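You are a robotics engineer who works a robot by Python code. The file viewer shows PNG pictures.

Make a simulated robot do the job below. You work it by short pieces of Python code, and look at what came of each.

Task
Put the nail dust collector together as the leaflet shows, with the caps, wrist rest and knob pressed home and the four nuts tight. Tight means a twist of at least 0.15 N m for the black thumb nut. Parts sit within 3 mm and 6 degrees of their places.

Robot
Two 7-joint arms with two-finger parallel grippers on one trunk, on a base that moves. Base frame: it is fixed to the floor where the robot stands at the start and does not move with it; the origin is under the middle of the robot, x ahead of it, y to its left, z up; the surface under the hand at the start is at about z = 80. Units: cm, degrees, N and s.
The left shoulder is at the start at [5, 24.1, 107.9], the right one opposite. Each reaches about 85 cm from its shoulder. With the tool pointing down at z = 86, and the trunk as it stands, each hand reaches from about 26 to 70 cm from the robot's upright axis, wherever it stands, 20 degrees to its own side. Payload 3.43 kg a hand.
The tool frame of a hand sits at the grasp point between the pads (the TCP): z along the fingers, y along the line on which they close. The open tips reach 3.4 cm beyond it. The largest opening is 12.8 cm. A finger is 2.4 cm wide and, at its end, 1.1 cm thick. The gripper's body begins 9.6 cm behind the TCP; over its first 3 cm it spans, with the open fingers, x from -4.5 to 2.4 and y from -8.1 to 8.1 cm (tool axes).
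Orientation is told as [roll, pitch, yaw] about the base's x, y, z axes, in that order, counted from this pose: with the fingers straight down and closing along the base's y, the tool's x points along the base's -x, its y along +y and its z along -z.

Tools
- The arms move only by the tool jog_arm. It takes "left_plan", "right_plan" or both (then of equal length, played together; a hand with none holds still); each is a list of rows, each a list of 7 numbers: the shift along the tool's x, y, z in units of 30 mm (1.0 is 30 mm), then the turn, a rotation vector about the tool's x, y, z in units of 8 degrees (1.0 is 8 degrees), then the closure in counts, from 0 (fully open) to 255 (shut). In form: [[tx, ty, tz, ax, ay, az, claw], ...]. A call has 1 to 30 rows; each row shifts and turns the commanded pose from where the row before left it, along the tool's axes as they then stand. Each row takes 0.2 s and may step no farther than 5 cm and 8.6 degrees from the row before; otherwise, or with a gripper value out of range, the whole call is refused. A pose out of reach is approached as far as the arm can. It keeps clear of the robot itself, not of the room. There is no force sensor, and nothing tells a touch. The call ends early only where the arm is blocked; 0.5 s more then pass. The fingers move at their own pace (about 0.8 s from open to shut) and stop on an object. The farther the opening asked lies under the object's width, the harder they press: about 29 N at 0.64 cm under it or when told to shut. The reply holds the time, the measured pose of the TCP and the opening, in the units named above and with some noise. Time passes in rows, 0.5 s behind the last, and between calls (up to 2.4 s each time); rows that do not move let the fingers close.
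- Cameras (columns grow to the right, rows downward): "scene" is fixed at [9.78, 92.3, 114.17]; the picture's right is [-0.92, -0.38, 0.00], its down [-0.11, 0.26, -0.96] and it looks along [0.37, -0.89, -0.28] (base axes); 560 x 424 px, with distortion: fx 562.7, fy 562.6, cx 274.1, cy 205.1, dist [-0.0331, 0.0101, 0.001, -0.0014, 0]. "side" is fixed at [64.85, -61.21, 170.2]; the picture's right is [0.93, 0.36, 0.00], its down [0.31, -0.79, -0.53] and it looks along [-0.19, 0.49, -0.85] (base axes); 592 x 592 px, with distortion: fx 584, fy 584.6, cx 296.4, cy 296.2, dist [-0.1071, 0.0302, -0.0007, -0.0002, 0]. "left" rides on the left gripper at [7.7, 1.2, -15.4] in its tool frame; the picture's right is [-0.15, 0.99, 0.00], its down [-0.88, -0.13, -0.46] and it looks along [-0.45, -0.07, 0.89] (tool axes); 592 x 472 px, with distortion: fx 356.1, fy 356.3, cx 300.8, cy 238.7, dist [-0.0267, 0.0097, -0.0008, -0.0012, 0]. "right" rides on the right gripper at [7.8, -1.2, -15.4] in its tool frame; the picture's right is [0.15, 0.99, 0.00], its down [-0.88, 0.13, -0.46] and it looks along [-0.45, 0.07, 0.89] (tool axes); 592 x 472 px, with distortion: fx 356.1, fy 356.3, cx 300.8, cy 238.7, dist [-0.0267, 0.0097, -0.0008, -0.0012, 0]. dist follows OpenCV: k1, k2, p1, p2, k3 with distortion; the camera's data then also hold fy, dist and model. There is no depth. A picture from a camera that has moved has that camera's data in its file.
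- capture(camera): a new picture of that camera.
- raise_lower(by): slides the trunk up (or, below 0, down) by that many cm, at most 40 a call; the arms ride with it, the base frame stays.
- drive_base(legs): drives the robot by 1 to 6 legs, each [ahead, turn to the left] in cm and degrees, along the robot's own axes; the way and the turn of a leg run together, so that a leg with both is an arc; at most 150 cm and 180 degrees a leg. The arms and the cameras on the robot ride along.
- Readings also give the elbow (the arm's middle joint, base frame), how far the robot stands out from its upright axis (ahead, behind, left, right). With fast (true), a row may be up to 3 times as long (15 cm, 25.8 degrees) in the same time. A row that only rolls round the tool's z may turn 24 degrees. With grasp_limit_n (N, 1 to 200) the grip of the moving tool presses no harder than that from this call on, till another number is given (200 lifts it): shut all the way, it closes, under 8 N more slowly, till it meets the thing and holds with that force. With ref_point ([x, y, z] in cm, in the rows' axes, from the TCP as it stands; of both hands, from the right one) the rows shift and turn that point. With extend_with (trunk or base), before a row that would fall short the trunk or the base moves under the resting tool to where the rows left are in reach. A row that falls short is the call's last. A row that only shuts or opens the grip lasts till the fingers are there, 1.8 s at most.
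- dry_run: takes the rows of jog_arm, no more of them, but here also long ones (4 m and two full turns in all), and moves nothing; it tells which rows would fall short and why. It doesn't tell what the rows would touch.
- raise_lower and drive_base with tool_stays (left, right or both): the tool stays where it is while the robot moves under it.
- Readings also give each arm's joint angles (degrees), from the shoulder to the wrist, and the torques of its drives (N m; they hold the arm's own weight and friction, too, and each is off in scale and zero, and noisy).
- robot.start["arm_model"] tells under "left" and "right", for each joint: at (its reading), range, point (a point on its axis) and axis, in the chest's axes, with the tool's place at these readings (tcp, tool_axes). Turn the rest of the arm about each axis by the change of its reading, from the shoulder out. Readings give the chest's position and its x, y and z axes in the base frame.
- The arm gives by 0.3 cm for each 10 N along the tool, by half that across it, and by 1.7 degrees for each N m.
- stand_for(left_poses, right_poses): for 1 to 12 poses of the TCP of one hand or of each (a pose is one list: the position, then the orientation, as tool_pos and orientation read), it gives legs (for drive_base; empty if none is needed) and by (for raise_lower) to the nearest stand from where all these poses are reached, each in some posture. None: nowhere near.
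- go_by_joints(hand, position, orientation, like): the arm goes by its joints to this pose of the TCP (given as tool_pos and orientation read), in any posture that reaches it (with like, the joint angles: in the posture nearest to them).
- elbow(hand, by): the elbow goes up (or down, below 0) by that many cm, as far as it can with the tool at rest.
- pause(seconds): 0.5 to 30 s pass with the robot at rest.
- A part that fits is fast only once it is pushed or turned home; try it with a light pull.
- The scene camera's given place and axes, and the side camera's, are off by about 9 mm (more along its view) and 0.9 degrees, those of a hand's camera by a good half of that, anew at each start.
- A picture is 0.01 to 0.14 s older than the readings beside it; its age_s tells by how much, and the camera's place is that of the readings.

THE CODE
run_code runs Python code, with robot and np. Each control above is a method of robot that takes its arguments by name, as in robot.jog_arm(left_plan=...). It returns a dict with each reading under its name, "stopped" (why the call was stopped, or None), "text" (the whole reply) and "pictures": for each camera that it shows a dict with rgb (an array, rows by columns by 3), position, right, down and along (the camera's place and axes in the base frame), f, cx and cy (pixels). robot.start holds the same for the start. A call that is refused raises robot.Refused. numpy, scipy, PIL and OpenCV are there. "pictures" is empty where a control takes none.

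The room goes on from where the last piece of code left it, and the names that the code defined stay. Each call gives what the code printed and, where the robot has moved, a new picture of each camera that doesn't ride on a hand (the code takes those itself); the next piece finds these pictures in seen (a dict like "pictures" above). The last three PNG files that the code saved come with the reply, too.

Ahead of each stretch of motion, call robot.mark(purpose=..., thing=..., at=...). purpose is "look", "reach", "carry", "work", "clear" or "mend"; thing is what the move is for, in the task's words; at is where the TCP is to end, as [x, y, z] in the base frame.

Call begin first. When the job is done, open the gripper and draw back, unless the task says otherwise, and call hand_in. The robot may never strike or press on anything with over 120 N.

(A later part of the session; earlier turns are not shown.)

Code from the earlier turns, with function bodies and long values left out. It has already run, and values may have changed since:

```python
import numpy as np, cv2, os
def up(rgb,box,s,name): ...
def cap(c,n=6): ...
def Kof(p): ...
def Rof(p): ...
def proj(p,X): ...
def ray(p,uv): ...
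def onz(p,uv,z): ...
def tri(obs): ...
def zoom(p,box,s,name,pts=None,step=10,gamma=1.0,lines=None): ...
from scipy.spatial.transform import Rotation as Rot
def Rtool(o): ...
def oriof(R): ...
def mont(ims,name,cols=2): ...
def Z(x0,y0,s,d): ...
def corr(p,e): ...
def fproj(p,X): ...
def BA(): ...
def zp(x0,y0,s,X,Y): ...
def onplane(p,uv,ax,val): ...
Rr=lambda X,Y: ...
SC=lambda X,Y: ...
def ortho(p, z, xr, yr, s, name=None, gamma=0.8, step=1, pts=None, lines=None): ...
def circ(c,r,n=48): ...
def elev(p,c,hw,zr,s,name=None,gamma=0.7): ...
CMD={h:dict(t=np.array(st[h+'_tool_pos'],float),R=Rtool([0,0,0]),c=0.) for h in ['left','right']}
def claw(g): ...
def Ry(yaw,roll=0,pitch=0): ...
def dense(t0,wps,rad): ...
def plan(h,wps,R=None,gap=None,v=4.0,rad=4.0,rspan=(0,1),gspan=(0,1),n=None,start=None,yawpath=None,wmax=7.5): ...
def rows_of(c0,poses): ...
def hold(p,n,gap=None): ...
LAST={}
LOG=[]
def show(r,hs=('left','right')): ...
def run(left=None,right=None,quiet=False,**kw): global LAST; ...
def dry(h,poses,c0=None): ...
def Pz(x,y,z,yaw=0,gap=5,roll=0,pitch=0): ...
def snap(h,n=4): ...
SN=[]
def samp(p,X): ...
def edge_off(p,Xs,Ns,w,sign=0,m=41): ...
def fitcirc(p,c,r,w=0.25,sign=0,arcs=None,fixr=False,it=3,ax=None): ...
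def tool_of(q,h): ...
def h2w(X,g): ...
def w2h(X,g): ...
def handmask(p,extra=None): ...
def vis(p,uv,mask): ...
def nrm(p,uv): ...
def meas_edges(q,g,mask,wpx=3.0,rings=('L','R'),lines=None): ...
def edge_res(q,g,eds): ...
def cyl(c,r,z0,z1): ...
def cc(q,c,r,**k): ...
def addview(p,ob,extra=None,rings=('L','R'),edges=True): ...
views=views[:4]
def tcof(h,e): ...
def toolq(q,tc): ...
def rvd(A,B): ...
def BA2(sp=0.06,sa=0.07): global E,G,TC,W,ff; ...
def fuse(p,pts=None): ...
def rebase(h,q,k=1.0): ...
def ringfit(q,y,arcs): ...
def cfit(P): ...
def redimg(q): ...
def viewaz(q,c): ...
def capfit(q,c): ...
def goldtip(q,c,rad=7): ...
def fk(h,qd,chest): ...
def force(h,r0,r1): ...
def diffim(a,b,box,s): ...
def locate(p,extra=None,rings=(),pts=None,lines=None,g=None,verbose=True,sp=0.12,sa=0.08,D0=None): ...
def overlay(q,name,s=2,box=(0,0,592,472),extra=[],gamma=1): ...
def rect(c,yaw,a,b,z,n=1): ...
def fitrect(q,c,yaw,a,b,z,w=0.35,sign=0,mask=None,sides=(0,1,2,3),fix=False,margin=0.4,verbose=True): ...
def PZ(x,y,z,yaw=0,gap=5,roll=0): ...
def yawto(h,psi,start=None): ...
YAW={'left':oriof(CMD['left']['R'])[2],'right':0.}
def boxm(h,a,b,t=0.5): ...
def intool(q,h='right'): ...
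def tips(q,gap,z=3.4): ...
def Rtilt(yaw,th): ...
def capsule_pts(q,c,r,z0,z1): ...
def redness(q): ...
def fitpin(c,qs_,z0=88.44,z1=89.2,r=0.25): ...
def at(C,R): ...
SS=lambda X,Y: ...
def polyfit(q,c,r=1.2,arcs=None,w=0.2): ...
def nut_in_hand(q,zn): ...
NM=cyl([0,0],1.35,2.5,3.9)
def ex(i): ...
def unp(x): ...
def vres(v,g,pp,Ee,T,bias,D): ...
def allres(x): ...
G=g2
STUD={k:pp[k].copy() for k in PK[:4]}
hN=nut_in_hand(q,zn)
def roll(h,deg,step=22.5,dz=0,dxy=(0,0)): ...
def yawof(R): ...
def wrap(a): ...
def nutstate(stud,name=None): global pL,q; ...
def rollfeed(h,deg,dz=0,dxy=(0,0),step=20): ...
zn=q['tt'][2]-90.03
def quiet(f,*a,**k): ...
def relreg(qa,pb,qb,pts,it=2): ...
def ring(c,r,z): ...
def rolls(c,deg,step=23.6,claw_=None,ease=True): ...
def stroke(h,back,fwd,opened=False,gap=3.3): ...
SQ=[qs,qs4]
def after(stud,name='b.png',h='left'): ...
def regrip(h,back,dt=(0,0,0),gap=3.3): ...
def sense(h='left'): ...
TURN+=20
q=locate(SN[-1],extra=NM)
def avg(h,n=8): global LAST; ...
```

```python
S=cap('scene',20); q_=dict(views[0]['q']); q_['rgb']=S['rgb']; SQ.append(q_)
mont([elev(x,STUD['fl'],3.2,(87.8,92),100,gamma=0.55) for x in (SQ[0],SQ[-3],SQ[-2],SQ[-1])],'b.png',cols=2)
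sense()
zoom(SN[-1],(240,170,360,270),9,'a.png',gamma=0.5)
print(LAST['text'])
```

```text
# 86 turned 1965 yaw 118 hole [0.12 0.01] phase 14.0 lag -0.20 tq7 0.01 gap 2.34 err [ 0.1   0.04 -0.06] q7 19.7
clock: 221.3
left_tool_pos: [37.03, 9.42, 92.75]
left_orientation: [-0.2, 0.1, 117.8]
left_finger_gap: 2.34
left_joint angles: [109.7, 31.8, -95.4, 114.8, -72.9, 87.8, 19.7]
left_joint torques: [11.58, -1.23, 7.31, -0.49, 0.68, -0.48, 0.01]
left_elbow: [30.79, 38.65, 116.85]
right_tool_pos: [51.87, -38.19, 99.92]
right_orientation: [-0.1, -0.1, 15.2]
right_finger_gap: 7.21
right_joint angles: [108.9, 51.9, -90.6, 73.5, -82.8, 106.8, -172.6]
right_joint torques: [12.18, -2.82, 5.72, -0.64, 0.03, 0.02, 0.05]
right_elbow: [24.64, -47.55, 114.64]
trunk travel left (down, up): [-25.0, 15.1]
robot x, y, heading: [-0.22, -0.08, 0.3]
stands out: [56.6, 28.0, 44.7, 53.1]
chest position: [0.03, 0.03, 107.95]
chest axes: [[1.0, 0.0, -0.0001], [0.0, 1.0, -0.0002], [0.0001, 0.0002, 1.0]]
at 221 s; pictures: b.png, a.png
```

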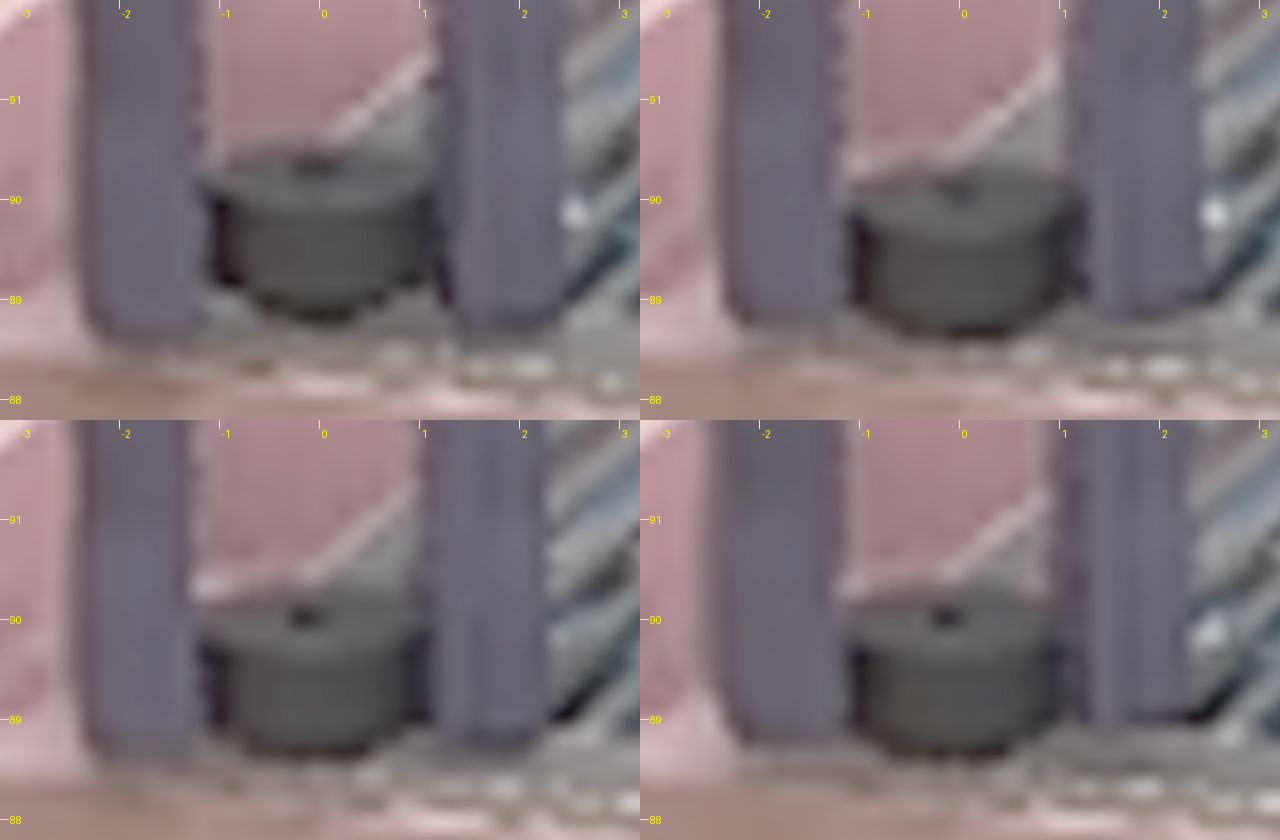

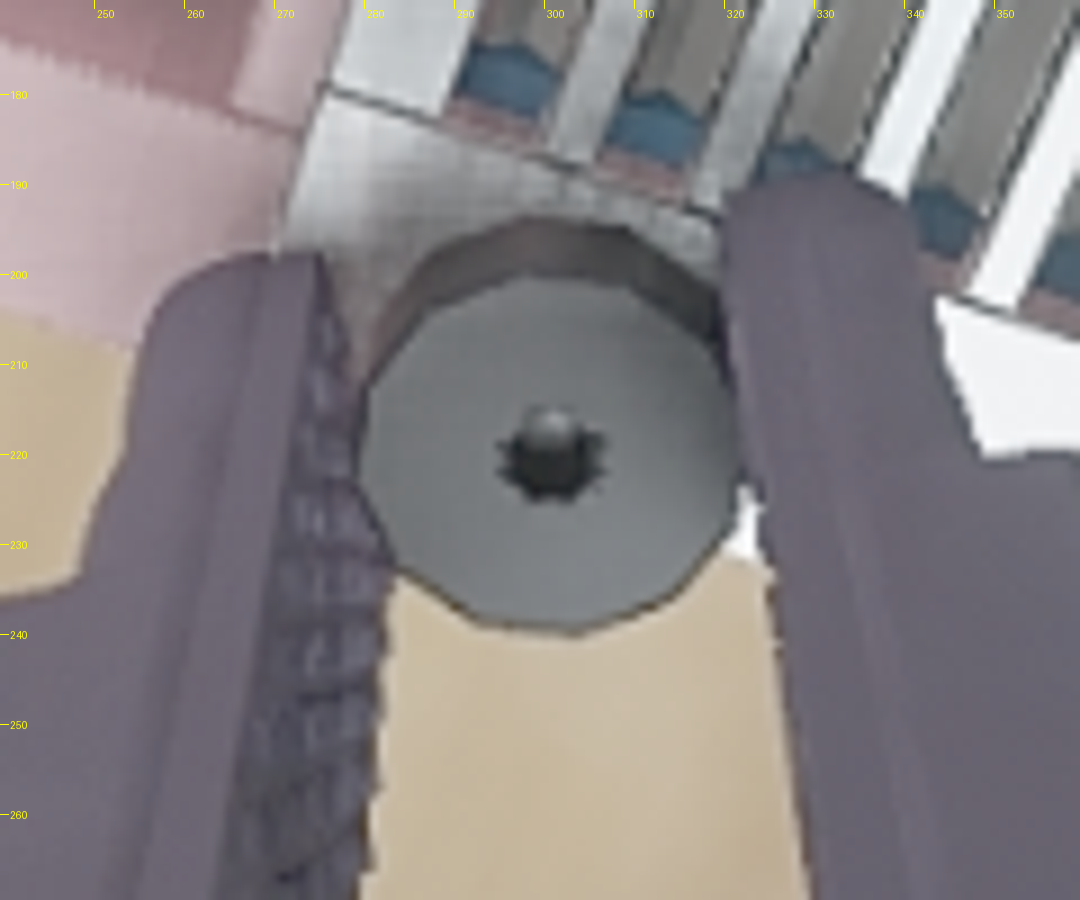

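```python
for k in range(4):
    P=(hold(CMD['left'],2) if k==0 else [])+rolls(CMD['left'],6)
    r=run(left=P,quiet=True,grasp_limit_n=200); YAW['left']-=6; TURN+=6
    print(r['clock'],'tq',r['left_joint torques'],'lag %.2f'%wrap(r['left_orientation'][2]-yawof(CMD['left']['R'])),'q7',r['left_joint angles'][6],'gap',r['left_finger_gap'])
sense()
q=locate(SN[-1],extra=NM); overlay(q,'n1.png',s=1.5)
```

```text
222.2 tq [11.11, -1.08, 7.04, -0.74, 0.6, -0.52, -0.13] lag -0.10 q7 14.0 gap 2.26
222.7 tq [12.5, -0.81, 8.08, -1.15, 0.65, -0.25, -0.3] lag 0.80 q7 8.8 gap 2.25
223.3 tq [12.46, -0.78, 7.79, -0.33, 0.54, -0.57, -0.46] lag 0.80 q7 2.9 gap 2.25
223.8 tq [11.47, -1.22, 7.21, -0.17, 0.45, -0.31, -0.44] lag 1.00 q7 -2.7 gap 2.25
# 87 turned 1989 yaw 94 hole [0.15 0.  ] phase -6.0 lag 1.00 tq7 -0.44 gap 2.25 err [ 0.08  0.02 -0.08] q7 -2.7
locate n 93 med 0.2 D [-0.03 -0.08  0.06 -0.06  0.01  0.12] tool [37.08  9.34 92.61] [-0.34  0.09 95.19] t-cmd [ 0.15 -0.04 -0.2 ] t-read [ 0.07 -0.06 -0.12]
at 224 s; pictures: scene, side, n1.png
```

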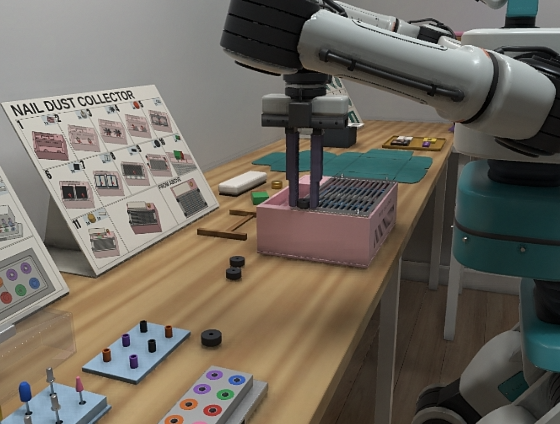

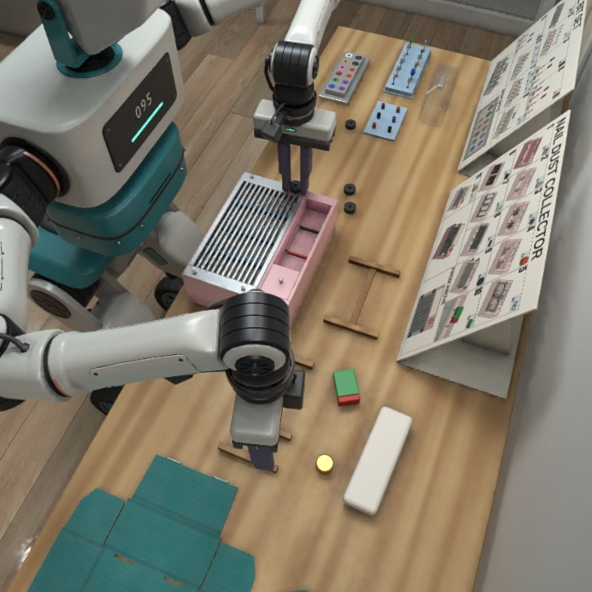

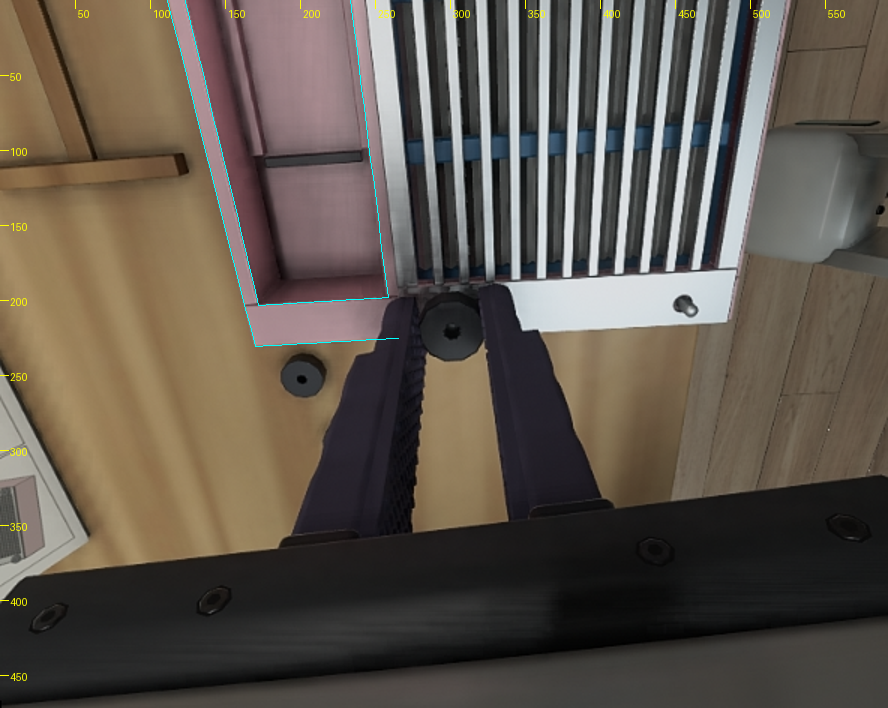

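```python
NUT={'N1':[46.27,15.98],'N2':[44.72,20.79],'N4':[38.6,39.58]}
for i in (70,71,72,73,82,85):
    q_=quiet(locate,SN[i],extra=NM)
    for k in ('N1','N2'):
        uv=fproj(q_,np.array([[*NUT[k],81.06]]))[0]; m=handmask(SN[i],NM)
        if not(20<uv[0]<570 and 18<uv[1]<450) or m[int(uv[1])-14:int(uv[1])+14,int(uv[0])-14:int(uv[0])+14].any(): continue
        c,r_,e,f=fitcirc(q_,[*NUT[k],81.06],0.28,sign=1,w=0.3); pf=polyfit(q_,c,w=0.2)
        print(i,k,c,round(r_,2),'phase',pf[1],pf[2])
q87=quiet(locate,SN[87],extra=NM)
ortho(q87,88.74,(24.5,40.5),(2,12),80,'a.png',lines=[np.array([[G['x0'],G['y3']],[G['x5'],G['y3']]])] if False else None)
c=CMD['left']
for st,y0,y1 in (('nr',246,-90),('fr',255,-85),('nl',261,-90)):
    ps=[dict(t=np.array([*STUD[st],92.8]),R=Ry(y),c=0) for y in (94,170,y0,140,30,y1)]
    print(st); dry('left',ps)
```

```text
71 N1 [46.23 15.96 81.06] 0.29 phase 15.0 [ 0.02 -0.01  1.2 ]
71 N2 [44.63 20.73 81.06] 0.29 phase 25.0 [0.02 0.   1.2 ]
72 N1 [46.23 15.98 81.06] 0.28 phase 15.0 [0.01 0.02 1.2 ]
73 N1 [46.24 15.98 81.06] 0.28 phase 16.0 [-0.    0.01  1.2 ]
82 N1 [46.17 15.91 81.06] 0.28 phase 15.0 [ 0.02 -0.    1.19]
82 N2 [44.58 20.66 81.06] 0.29 phase 26.0 [0.02 0.01 1.19]
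85 N1 [46.21 15.93 81.06] 0.28 phase 15.0 [0.02 0.01 1.2 ]
85 N2 [44.61 20.7  81.06] 0.28 phase 26.0 [0.01 0.02 1.21]
nr
fr
nl
at 224 s; pictures: scene, side, a.png
```

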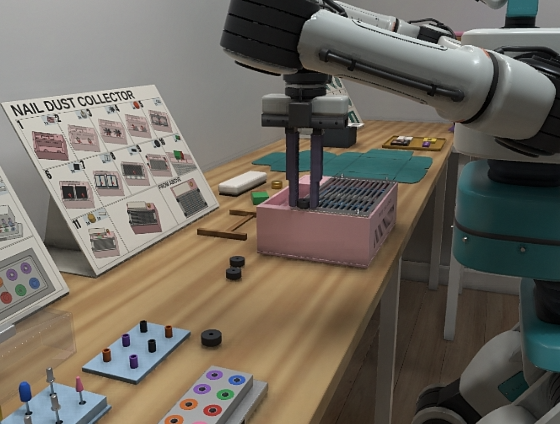

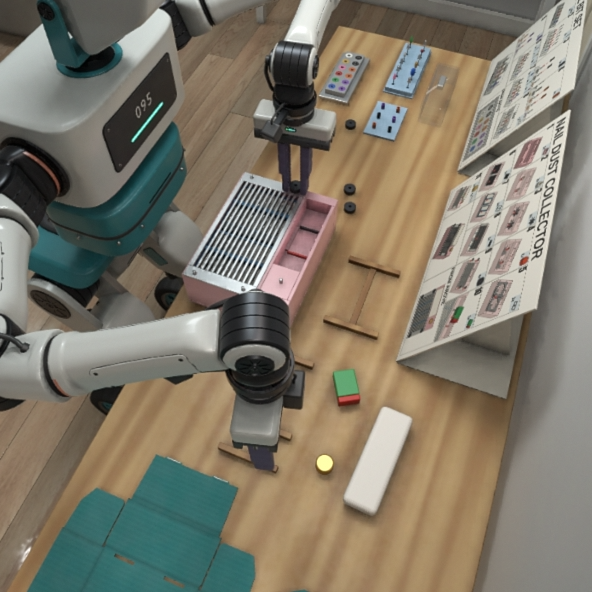

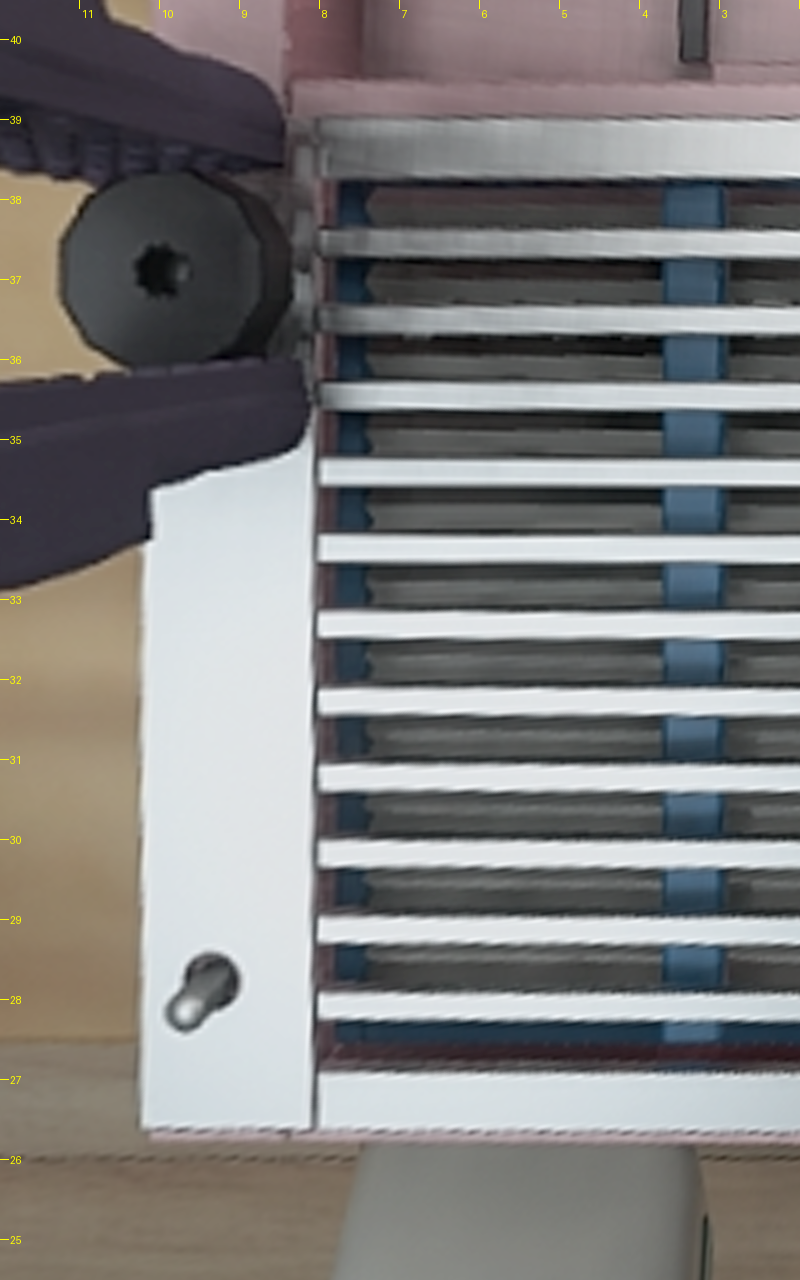

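```python
NUT.update(N1=[46.23,15.97],N2=[44.63,20.73])
for st,y0,y1 in (('nr',236,-90),('fr',255,-85),('nl',261,-90)):
    ps=[dict(t=np.array([*STUD[st],92.8]),R=Ry(y),c=0) for y in (94,170,y0,140,30,y1)]
    print(st,dry('left',ps))
ps=[dict(t=np.array([*NUT['N2'],84]),R=Ry(y),c=0) for y in (94,170,236)]
print(dry('left',ps))
```

```text
nr every row is in reach
fr left hand would fall short: row 6 (row 6: joint 7 at its end (1 is at the shoulder); short by 0.1 cm and 4.0 degrees; another posture of the arm reaches the last pose; with extend_with the robot looks for a place from which the rows are in reach)
nl every row is in reach
every row is in reach
at 224 s; pictures: scene, side
```

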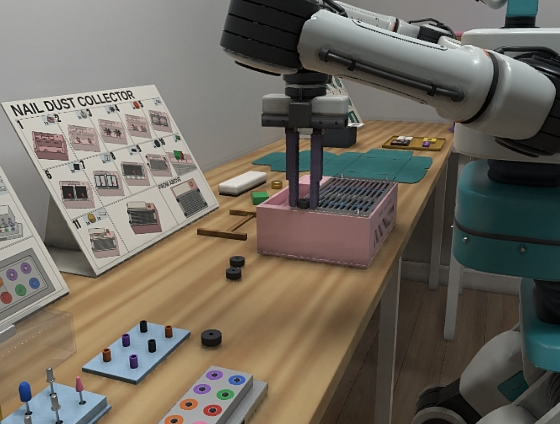

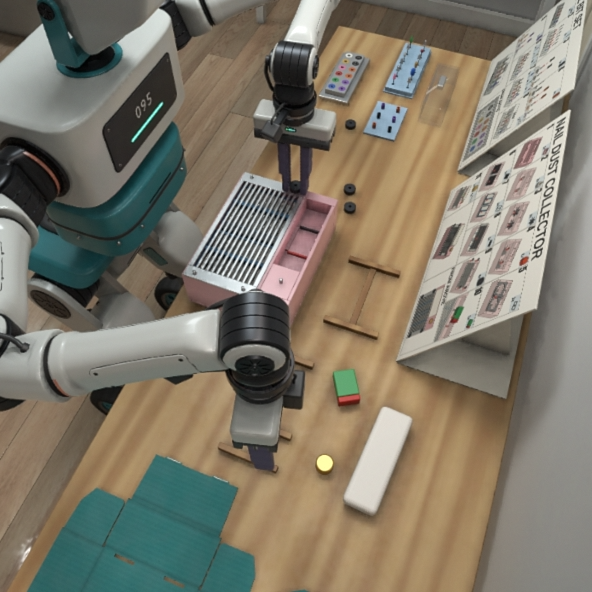

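```python
def to_nut(k,yaw,via):
    robot.mark(purpose='clear',thing='thumb nut',at=[*CMD['left']['t'][:2],95])
    run(left=hold(CMD['left'],1,gap=3.8),quiet=True)
    robot.mark(purpose='reach',thing='next thumb nut',at=[*NUT[k],83.7])
    t=CMD['left']['t']
    P=plan('left',[[t[0],t[1],96]]+via+[[*NUT[k],85.2]],yawpath=yaw-YAW['left'],v=3.2,rad=[2.0]+[4]*len(via),rspan=(0.08,0.88),wmax=17)
    rw=np.array(rows_of(CMD['left'],P)); print(len(P),'max step',3*np.linalg.norm(rw[:,:3],axis=1).max(),8*np.abs(rw[:,5]).max())
    r=run(left=P,fast=True); YAW['left']=yaw
    p=snap('left'); q=fuse(p); c,r_,e,f=fitcirc(q,[*NUT[k],81.06],0.28,sign=1,w=0.35); pf=polyfit(q,c,w=0.15,arcs=[(yaw-55,yaw+55),(yaw+125,yaw+235)])
    print('nut',c,r_,e,'phase',pf[1],'rel tool',c[:2]-q['tt'][:2])
    zoom(p,(200,120,400,300),4,'a.png',gamma=0.6,pts=fproj(q,np.array([c])))
    return q,c
q,cN=to_nut('N2',236,[[44.63,20.73,94]])
```

```text
14 max step 2.257208759624593 16.904761904761944
left pos [44.61 20.67 85.01] err [-0.02 -0.06 -0.19] ori [-0.1, -0.1, -124.2] gap 3.83 q [108.9, 44.5, -113.0, 106.1, -79.3, 77.5, 113.4] tq [14.19, -1.4, 7.78, -1.55, 0.07, 0.12, -0.05]
clock 227.9 stopped None chest [0.02, 0.04, 107.81] base [-0.22, -0.08, 0.3]
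snap 88 left cam in read frame [  8.     1.19 -15.33] in cmd frame [  7.96   1.27 -15.12]
fuse tool [44.71 20.76 85.02] [  -0.11   -0.13 -124.2 ] t-cmd [ 0.08  0.03 -0.18]
nut [44.57 20.64 81.06] 0.28559494589894596 0.010496593739846625 phase 26.0 rel tool [-0.14 -0.12]
at 228 s; pictures: scene, side, a.png
```

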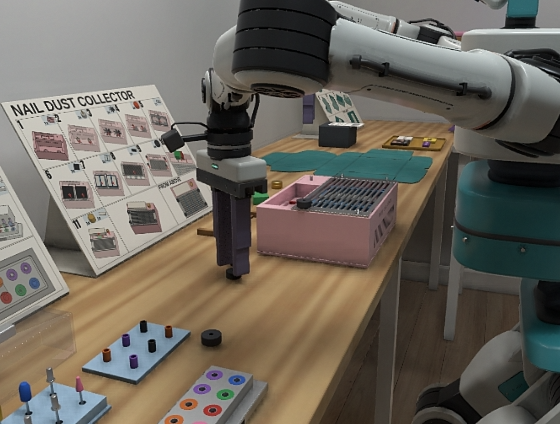

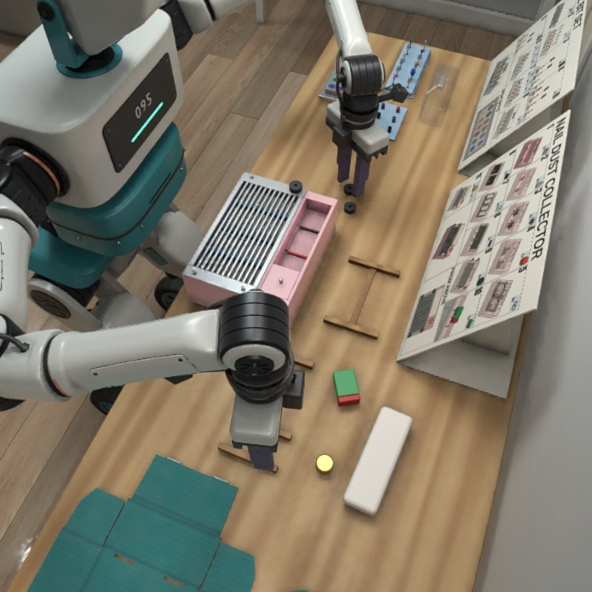

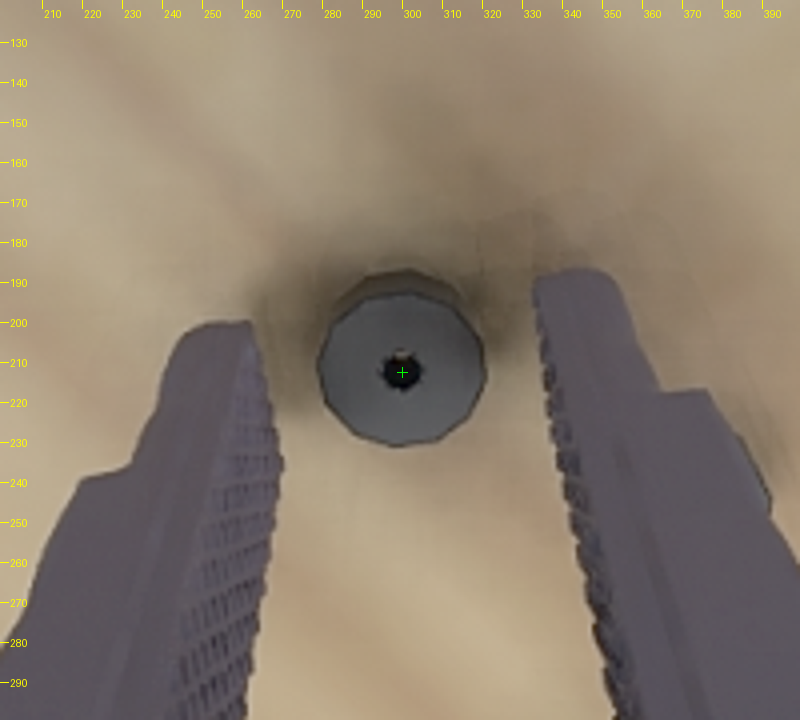

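```python
GRIP=1.95
def pick_nut(q,cN):
    global zn,hN
    d=(cN[:2]-q['tt'][:2])*0.85; t=CMD['left']['t']
    P=plan('left',[[t[0]+d[0],t[1]+d[1],83.76]],gap=3.2,n=3); P+=hold(P[-1],1,gap=GRIP)
    r=run(left=P)
    p=snap('left'); q=fuse(p); zn=q['tt'][2]-81.06; hN=nut_in_hand(q,zn); print('zn',zn,'hN',hN)
    return q
def carry_nut(st,via,z=93.85):
    robot.mark(purpose='carry',thing='thumb nut',at=[*STUD[st],93.0])
    t=CMD['left']['t']; tgt=np.array([*STUD[st],z])-CMD['left']['R']@np.array([hN[0],hN[1],0])+np.array([-0.08,0,0])
    P=plan('left',[[t[0],t[1],96.2]]+via+[[tgt[0],tgt[1],96.2],tgt],v=3.6,rad=[4]+[4]*len(via)+[2.2])
    T=np.array([p['t'] for p in P]); print(np.round(T,1).tolist())
    r=run(left=P)
    p=snap('left'); q=locate(p,extra=NM); overlay(q,'n1.png',s=1.5)
    h2=nut_in_hand(q,zn); cn=q['tt']+q['tR']@h2; print('in hand',h2,'nut top',cn,'offset',STUD[st]-cn[:2])
    return q,cn
q=pick_nut(q,cN)
if 2.15<LAST['left_finger_gap']<2.55: q,cn=carry_nut('nr',[])
```

```text
left pos [44.62 20.65 83.65] err [ 0.11  0.02 -0.11] ori [-0.2, -0.1, -124.0] gap 2.43 q [107.4, 44.2, -113.5, 106.0, -80.7, 76.1, 114.0] tq [13.95, -1.11, 7.8, -0.78, 0.06, 0.1, 0.0]
clock 229.7 stopped None chest [0.02, 0.04, 107.81] base [-0.22, -0.08, 0.3]
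snap 89 left cam in read frame [  7.8    1.14 -15.33] in cmd frame [  7.91   1.28 -15.2 ]
fuse tool [44.64 20.66 83.66] [  -0.16   -0.08 -124.06] t-cmd [ 0.13  0.04 -0.1 ]
zn 2.6019374057297284 hN [-0.04  0.    2.6 ]
[[44.5, 20.6, 84.1], [44.5, 20.6, 85.3], [44.5, 20.6, 87.2], [44.5, 20.6, 89.8], [44.5, 20.6, 93.2], [43.6, 18.7, 95.9], [42.1, 15.5, 96.2], [40.6, 12.2, 96.2], [39.0, 9.0, 96.2], [37.5, 5.7, 96.2], [36.0, 2.5, 96.2], [34.4, -0.8, 96.2], [32.9, -4.0, 96.2], [31.4, -7.3, 96.2], [29.9, -10.3, 96.2], [28.8, -12.7, 96.2], [28.1, -14.1, 95.3], [28.0, -14.4, 94.2], [28.0, -14.4, 93.9]]
left pos [ 28.01 -14.52  93.71] err [ 0.01 -0.13 -0.14] ori [-0.1, -0.2, -124.0] gap 2.43 q [120.9, -13.4, -97.0, 90.2, -59.0, 76.9, 153.9] tq [10.61, 3.95, 6.58, -2.48, -0.07, -0.01, 0.05]
clock 234.0 stopped None chest [-0.09, 0.03, 108.04] base [-0.22, -0.08, 0.3]
snap 90 left cam in read frame [  7.85   1.19 -15.2 ] in cmd frame [  7.8    1.3  -15.03]
locate n 11 med 0.06 D [-0.03  0.05 -0.03  0.05 -0.05 -0.  ] tool [ 28.06 -14.47  93.65] [  -0.15   -0.15 -124.01] t-cmd [ 0.06 -0.08 -0.2 ] t-read [ 0.05  0.05 -0.06]
in hand [-0.06 -0.07  2.6 ] nut top [ 27.96 -14.48  91.04] offset [0.1  0.06]
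at 234 s; pictures: scene, side, n1.png
```

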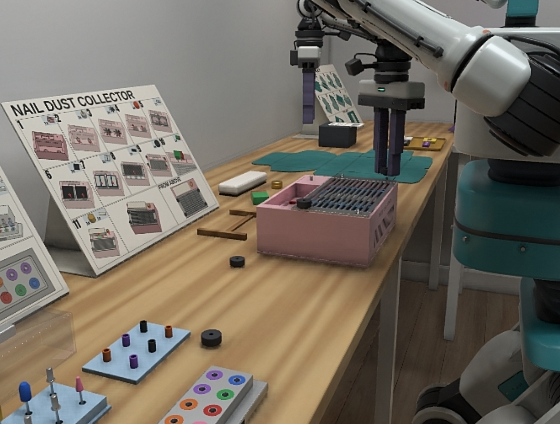

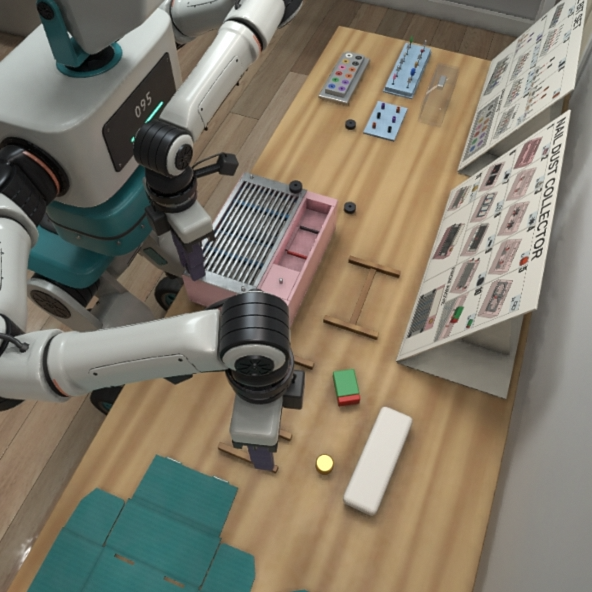

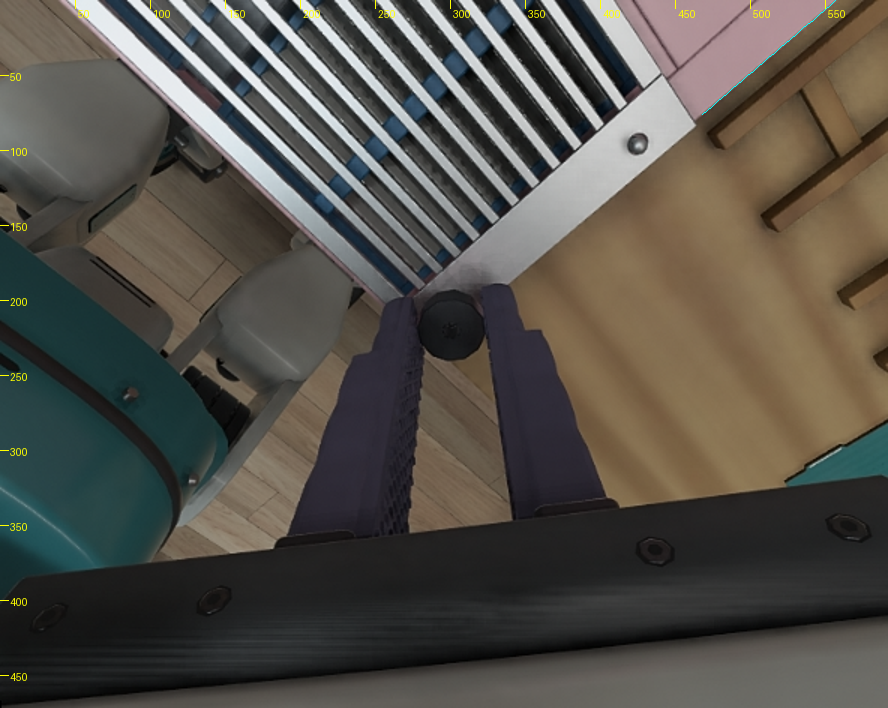

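```python
print(STUD)
im1=ortho(q,88.74,(24.5,40.5),(-16.5,-9),80,None)
uv=fproj(q,np.array([[*STUD['fr'],z] for z in (88.74,89.35)]))
im2=zoom(q,(uv[0,0]-20,uv[0,1]-20,uv[0,0]+20,uv[0,1]+20),15,None,pts=uv)
im3=zoom(q,(265,180,335,250),9,None,gamma=0.45)
im1.save('a.png'); mont([im2,im3],'b.png')
it=intool(q,'left'); print(fitcirc(it,[0,0,-zn],1.215,arcs=[(-60,60)],w=0.2,fixr=True), fitcirc(intool(SN[89],'left'),[0,0,-zn],1.215,arcs=[(-60,60)],w=0.2,fixr=True))
print('hole fr',fitcirc(q,[*STUD['fr'],88.74],0.35,sign=1,w=0.25))
```

```text
{'nl': array([28.03,  9.39]), 'fl': array([37.03,  9.4 ]), 'nr': array([ 28.06, -14.42]), 'fr': array([ 37.05, -14.41])}
(array([ 0.05,  0.01, -2.6 ]), np.float64(1.215), 0.010281259005983343, 1.0) (array([ 0.06,  0.01, -2.6 ]), np.float64(1.215), 0.00962712645666814, 1.0)
hole fr (array([ 37.04, -14.45,  88.74]), np.float64(0.37117729885482037), 0.0046081206992120375, 1.0)
at 234 s; pictures: a.png, b.png
```

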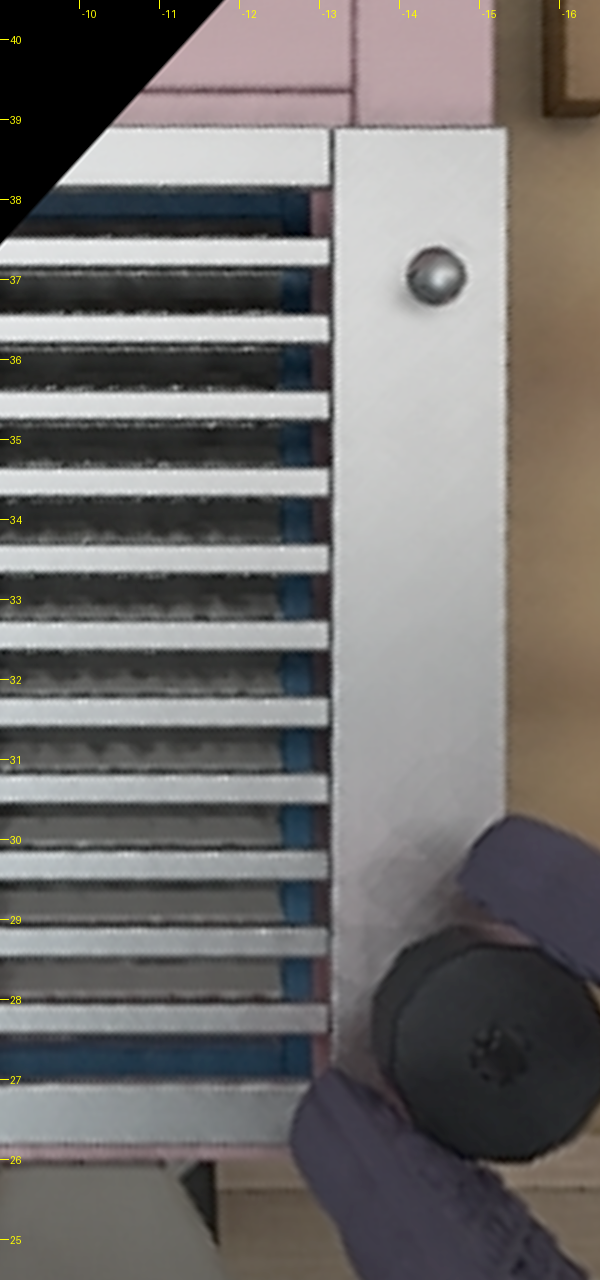

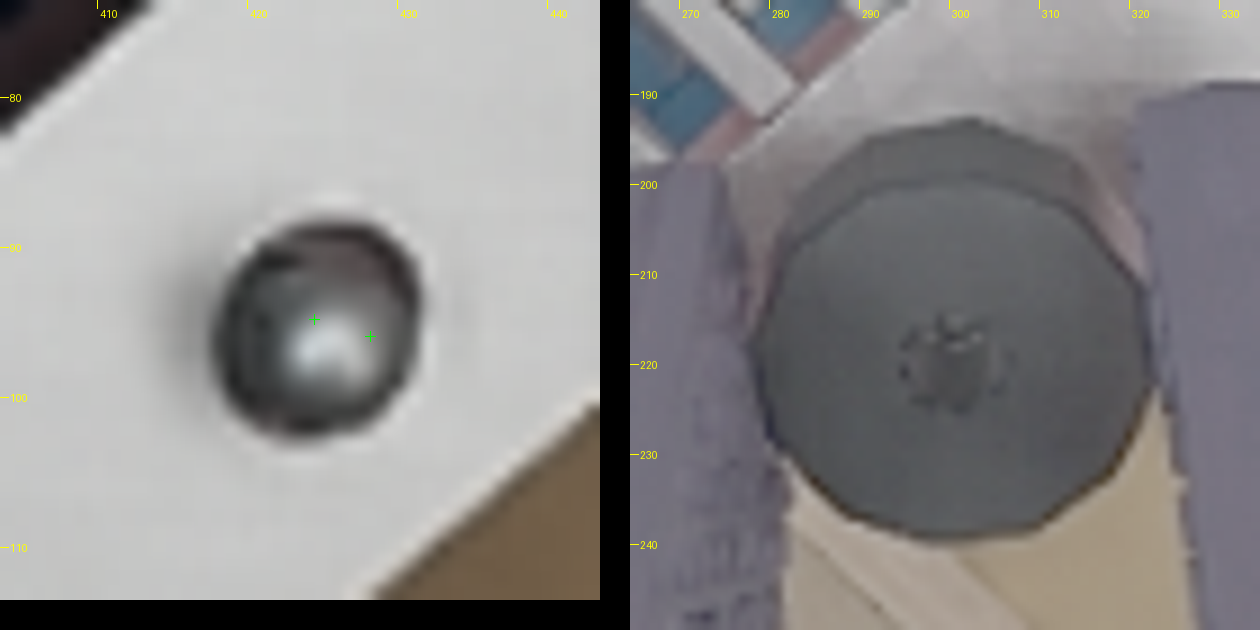

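```python
def set_nut(dxy,zc=92.9):
    t=CMD['left']['t']; r0_=LAST
    P=plan('left',[[t[0]+dxy[0],t[1]+dxy[1],t[2]-0.25],[t[0]+dxy[0],t[1]+dxy[1],zc]],n=4,rad=0.2)
    r=run(left=P); print('force',force('left',r0_,r))
    p=snap('left'); q=locate(p,extra=NM); it=intool(q,'left')
    c=fitcirc(it,[0,0,-zn],1.215,arcs=[(-60,60)],w=0.2,fixr=True)[0]; print('far edge fit',c,'nut top z',q['tt'][2]-zn)
    S=cap('scene',12); q_=dict(views[0]['q']); q_['rgb']=S['rgb']
    return q
q=set_nut((-0.07,0.07))
zoom(q,(200,120,400,300),4,'a.png',gamma=0.6)
```

```text
left pos [ 27.98 -14.4   92.86] err [ 0.05 -0.08 -0.04] ori [-0.2, -0.2, -124.0] gap 2.43 q [120.4, -13.5, -97.8, 90.9, -59.6, 75.9, 154.3] tq [9.89, 3.94, 5.35, -2.04, -0.19, -0.12, 0.03]
clock 234.9 stopped None chest [-0.11, 0.04, 108.05] base [-0.22, -0.08, 0.3]
force [-0.6   0.41  3.79]
snap 91 left cam in read frame [  7.7    1.14 -15.42] in cmd frame [  7.71   1.28 -15.35]
locate n 11 med 0.04 D [-0.04 -0.09  0.03  0.1   0.    0.11] tool [ 27.97 -14.36  92.89] [  -0.16   -0.09 -124.07] t-cmd [ 0.04 -0.04 -0.01] t-read [-0.01  0.04  0.03]
far edge fit [ 0.05  0.   -2.6 ] nut top z 90.2878259594542
at 235 s; pictures: scene, side, a.png
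```

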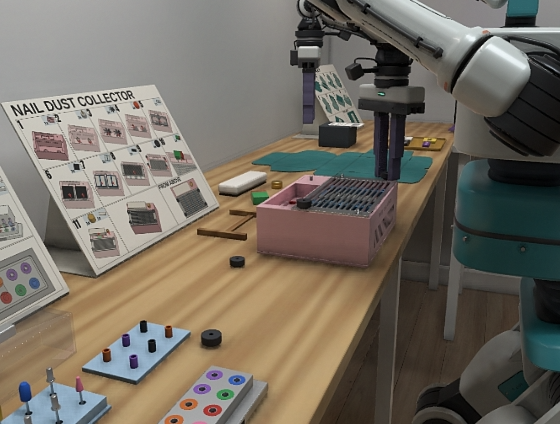

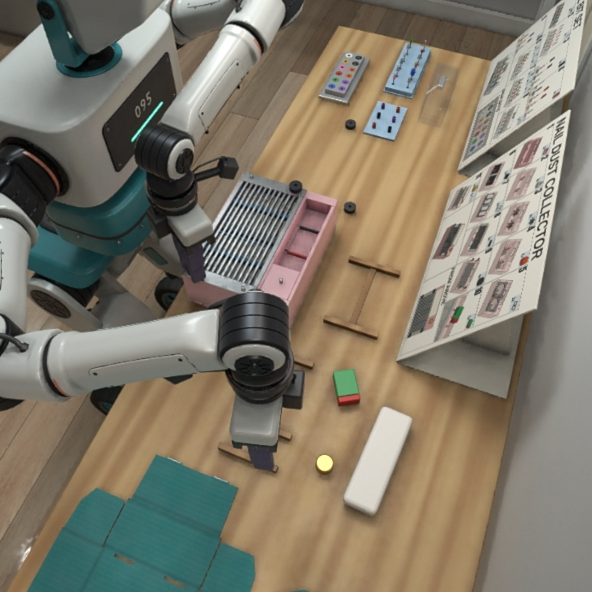

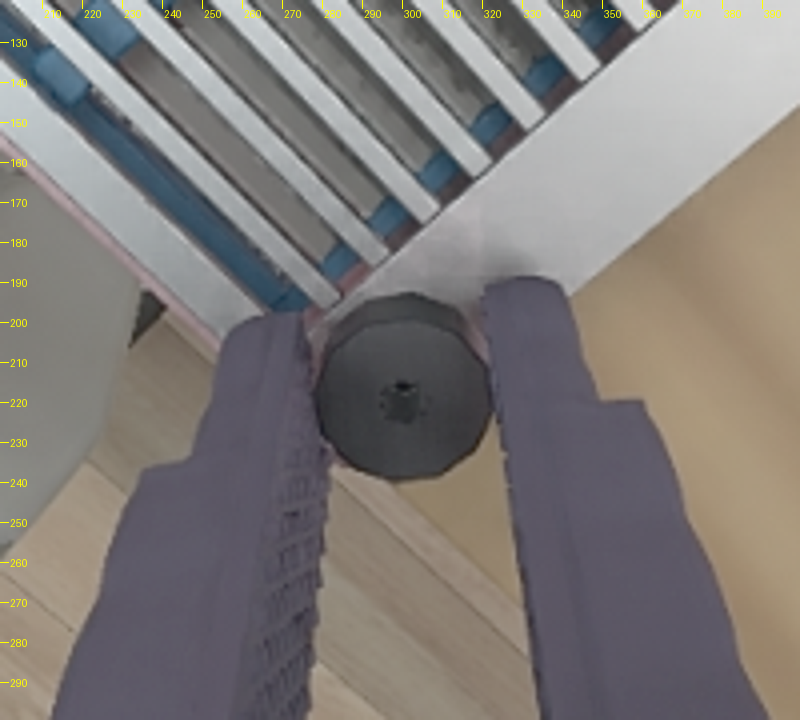

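```python
def regrip(h,back,dt=(0,0,0),gap=3.3,grip=None):
    P=hold(CMD[h],1,gap=gap); c=P[-1]; a=0
    if any(dt):
        c=dict(t=c['t']+np.array(dt),R=c['R']@Rot.from_rotvec([0,0,np.radians(-8)]).as_matrix(),c=c['c']); P=P+[c]; a=8
    P=P+rolls(c,-(back-a)); c=dict(P[-1]); c['c']=claw(grip or GRIP); YAW[h]+=back
    return P+[c]
def look(st,name='b.png'):
    S=cap('scene',16); q_=dict(views[0]['q']); q_['rgb']=S['rgb']; SQ.append(q_)
    mont([elev(x,STUD[st],2.3,(87.8,91.5),100,gamma=0.55) for x in SQ[-6:]],name,cols=3)
    mont([zoom(p,(268,182,334,250),6,None,gamma=0.5,step=10) for p in SN[-6:]],'a.png',cols=3)
def turn(P,deg,step=23.6):
    global TURN
    c=P[-1] if P else CMD['left']
    r=run(left=P+rolls(c,deg,step=step),quiet=True); YAW['left']-=deg; TURN+=deg
    return sense()
SQ=[]; TURN=8; YAW['left']-=8
robot.mark(purpose='work',thing='second thumb nut',at=[*STUD['nr'],92.6])
turn(rollfeed('left',8,dz=-0.08),316); look('nr')
print(LAST["left joints allow a turn about the tool's z of"])
if LAST['left_joint torques'][6]>-0.2:
    turn(regrip('left',330),330); look('nr')
```

```text
# 92 turned 324 yaw -88 hole [ 0.08 -0.03] phase 2.0 lag 0.40 tq7 -0.02 gap 2.43 err [ 0.17 -0.13  0.05] q7 -161.5
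[10.0, -340.0]
# 93 turned 654 yaw -88 hole [ 0.19 -0.03] phase 0.0 lag -0.20 tq7 0.05 gap 2.31 err [ 0.07 -0.13 -0.19] q7 -162.0
at 246 s; pictures: scene, side, b.png, a.png
```

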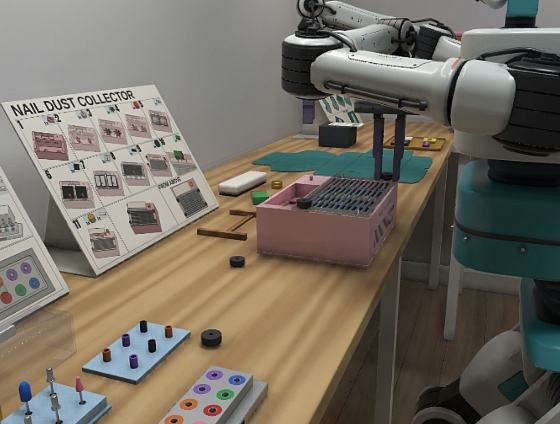

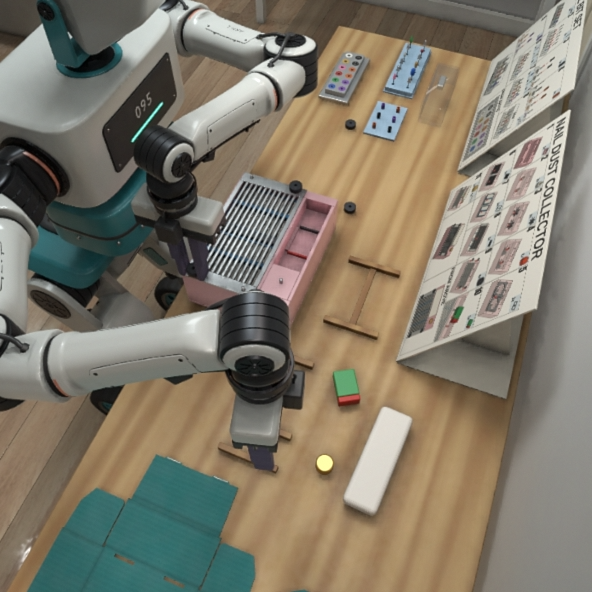

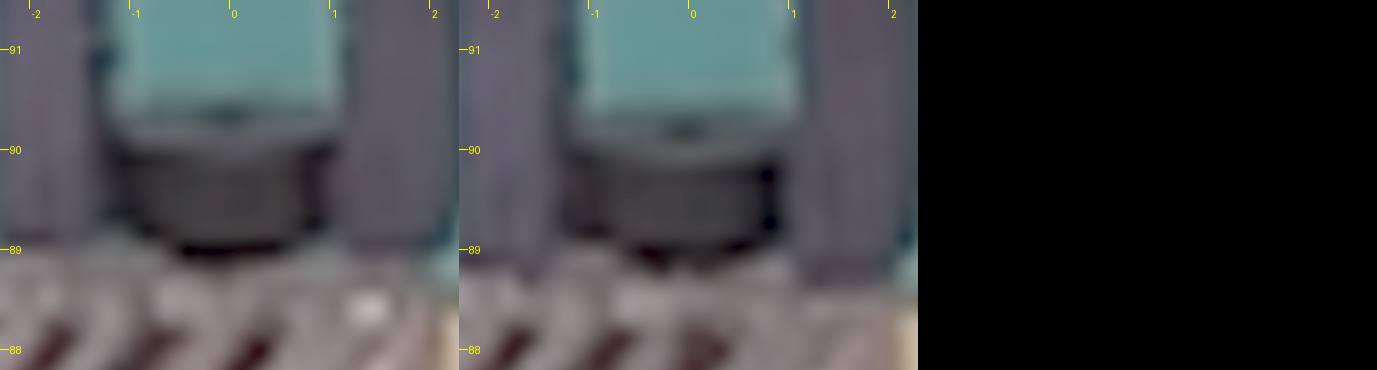

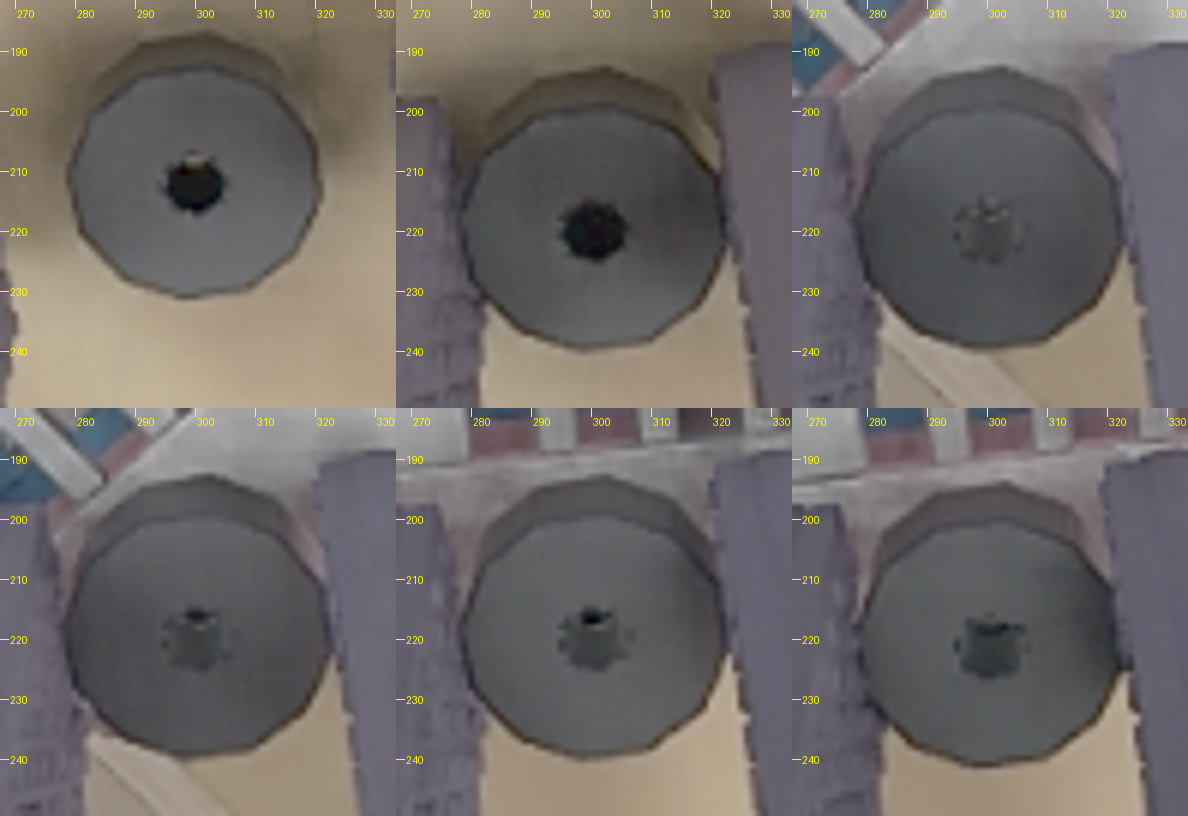

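```python
for k in range(3):
    ph,lag,tq=turn(regrip('left',330,dt=(0.04,-0.04,0.04) if k==0 else (0,0,0)),330); look('nr')
    if tq<-0.17 or abs(ph)>6 or lag>0.6: break
```

```text
# 94 turned 984 yaw -88 hole [ 0.17 -0.02] phase 7.0 lag 0.10 tq7 0.01 gap 2.27 err [ 0.09  0.07 -0.19] q7 -161.9
at 255 s; pictures: scene, side, b.png, a.png
```

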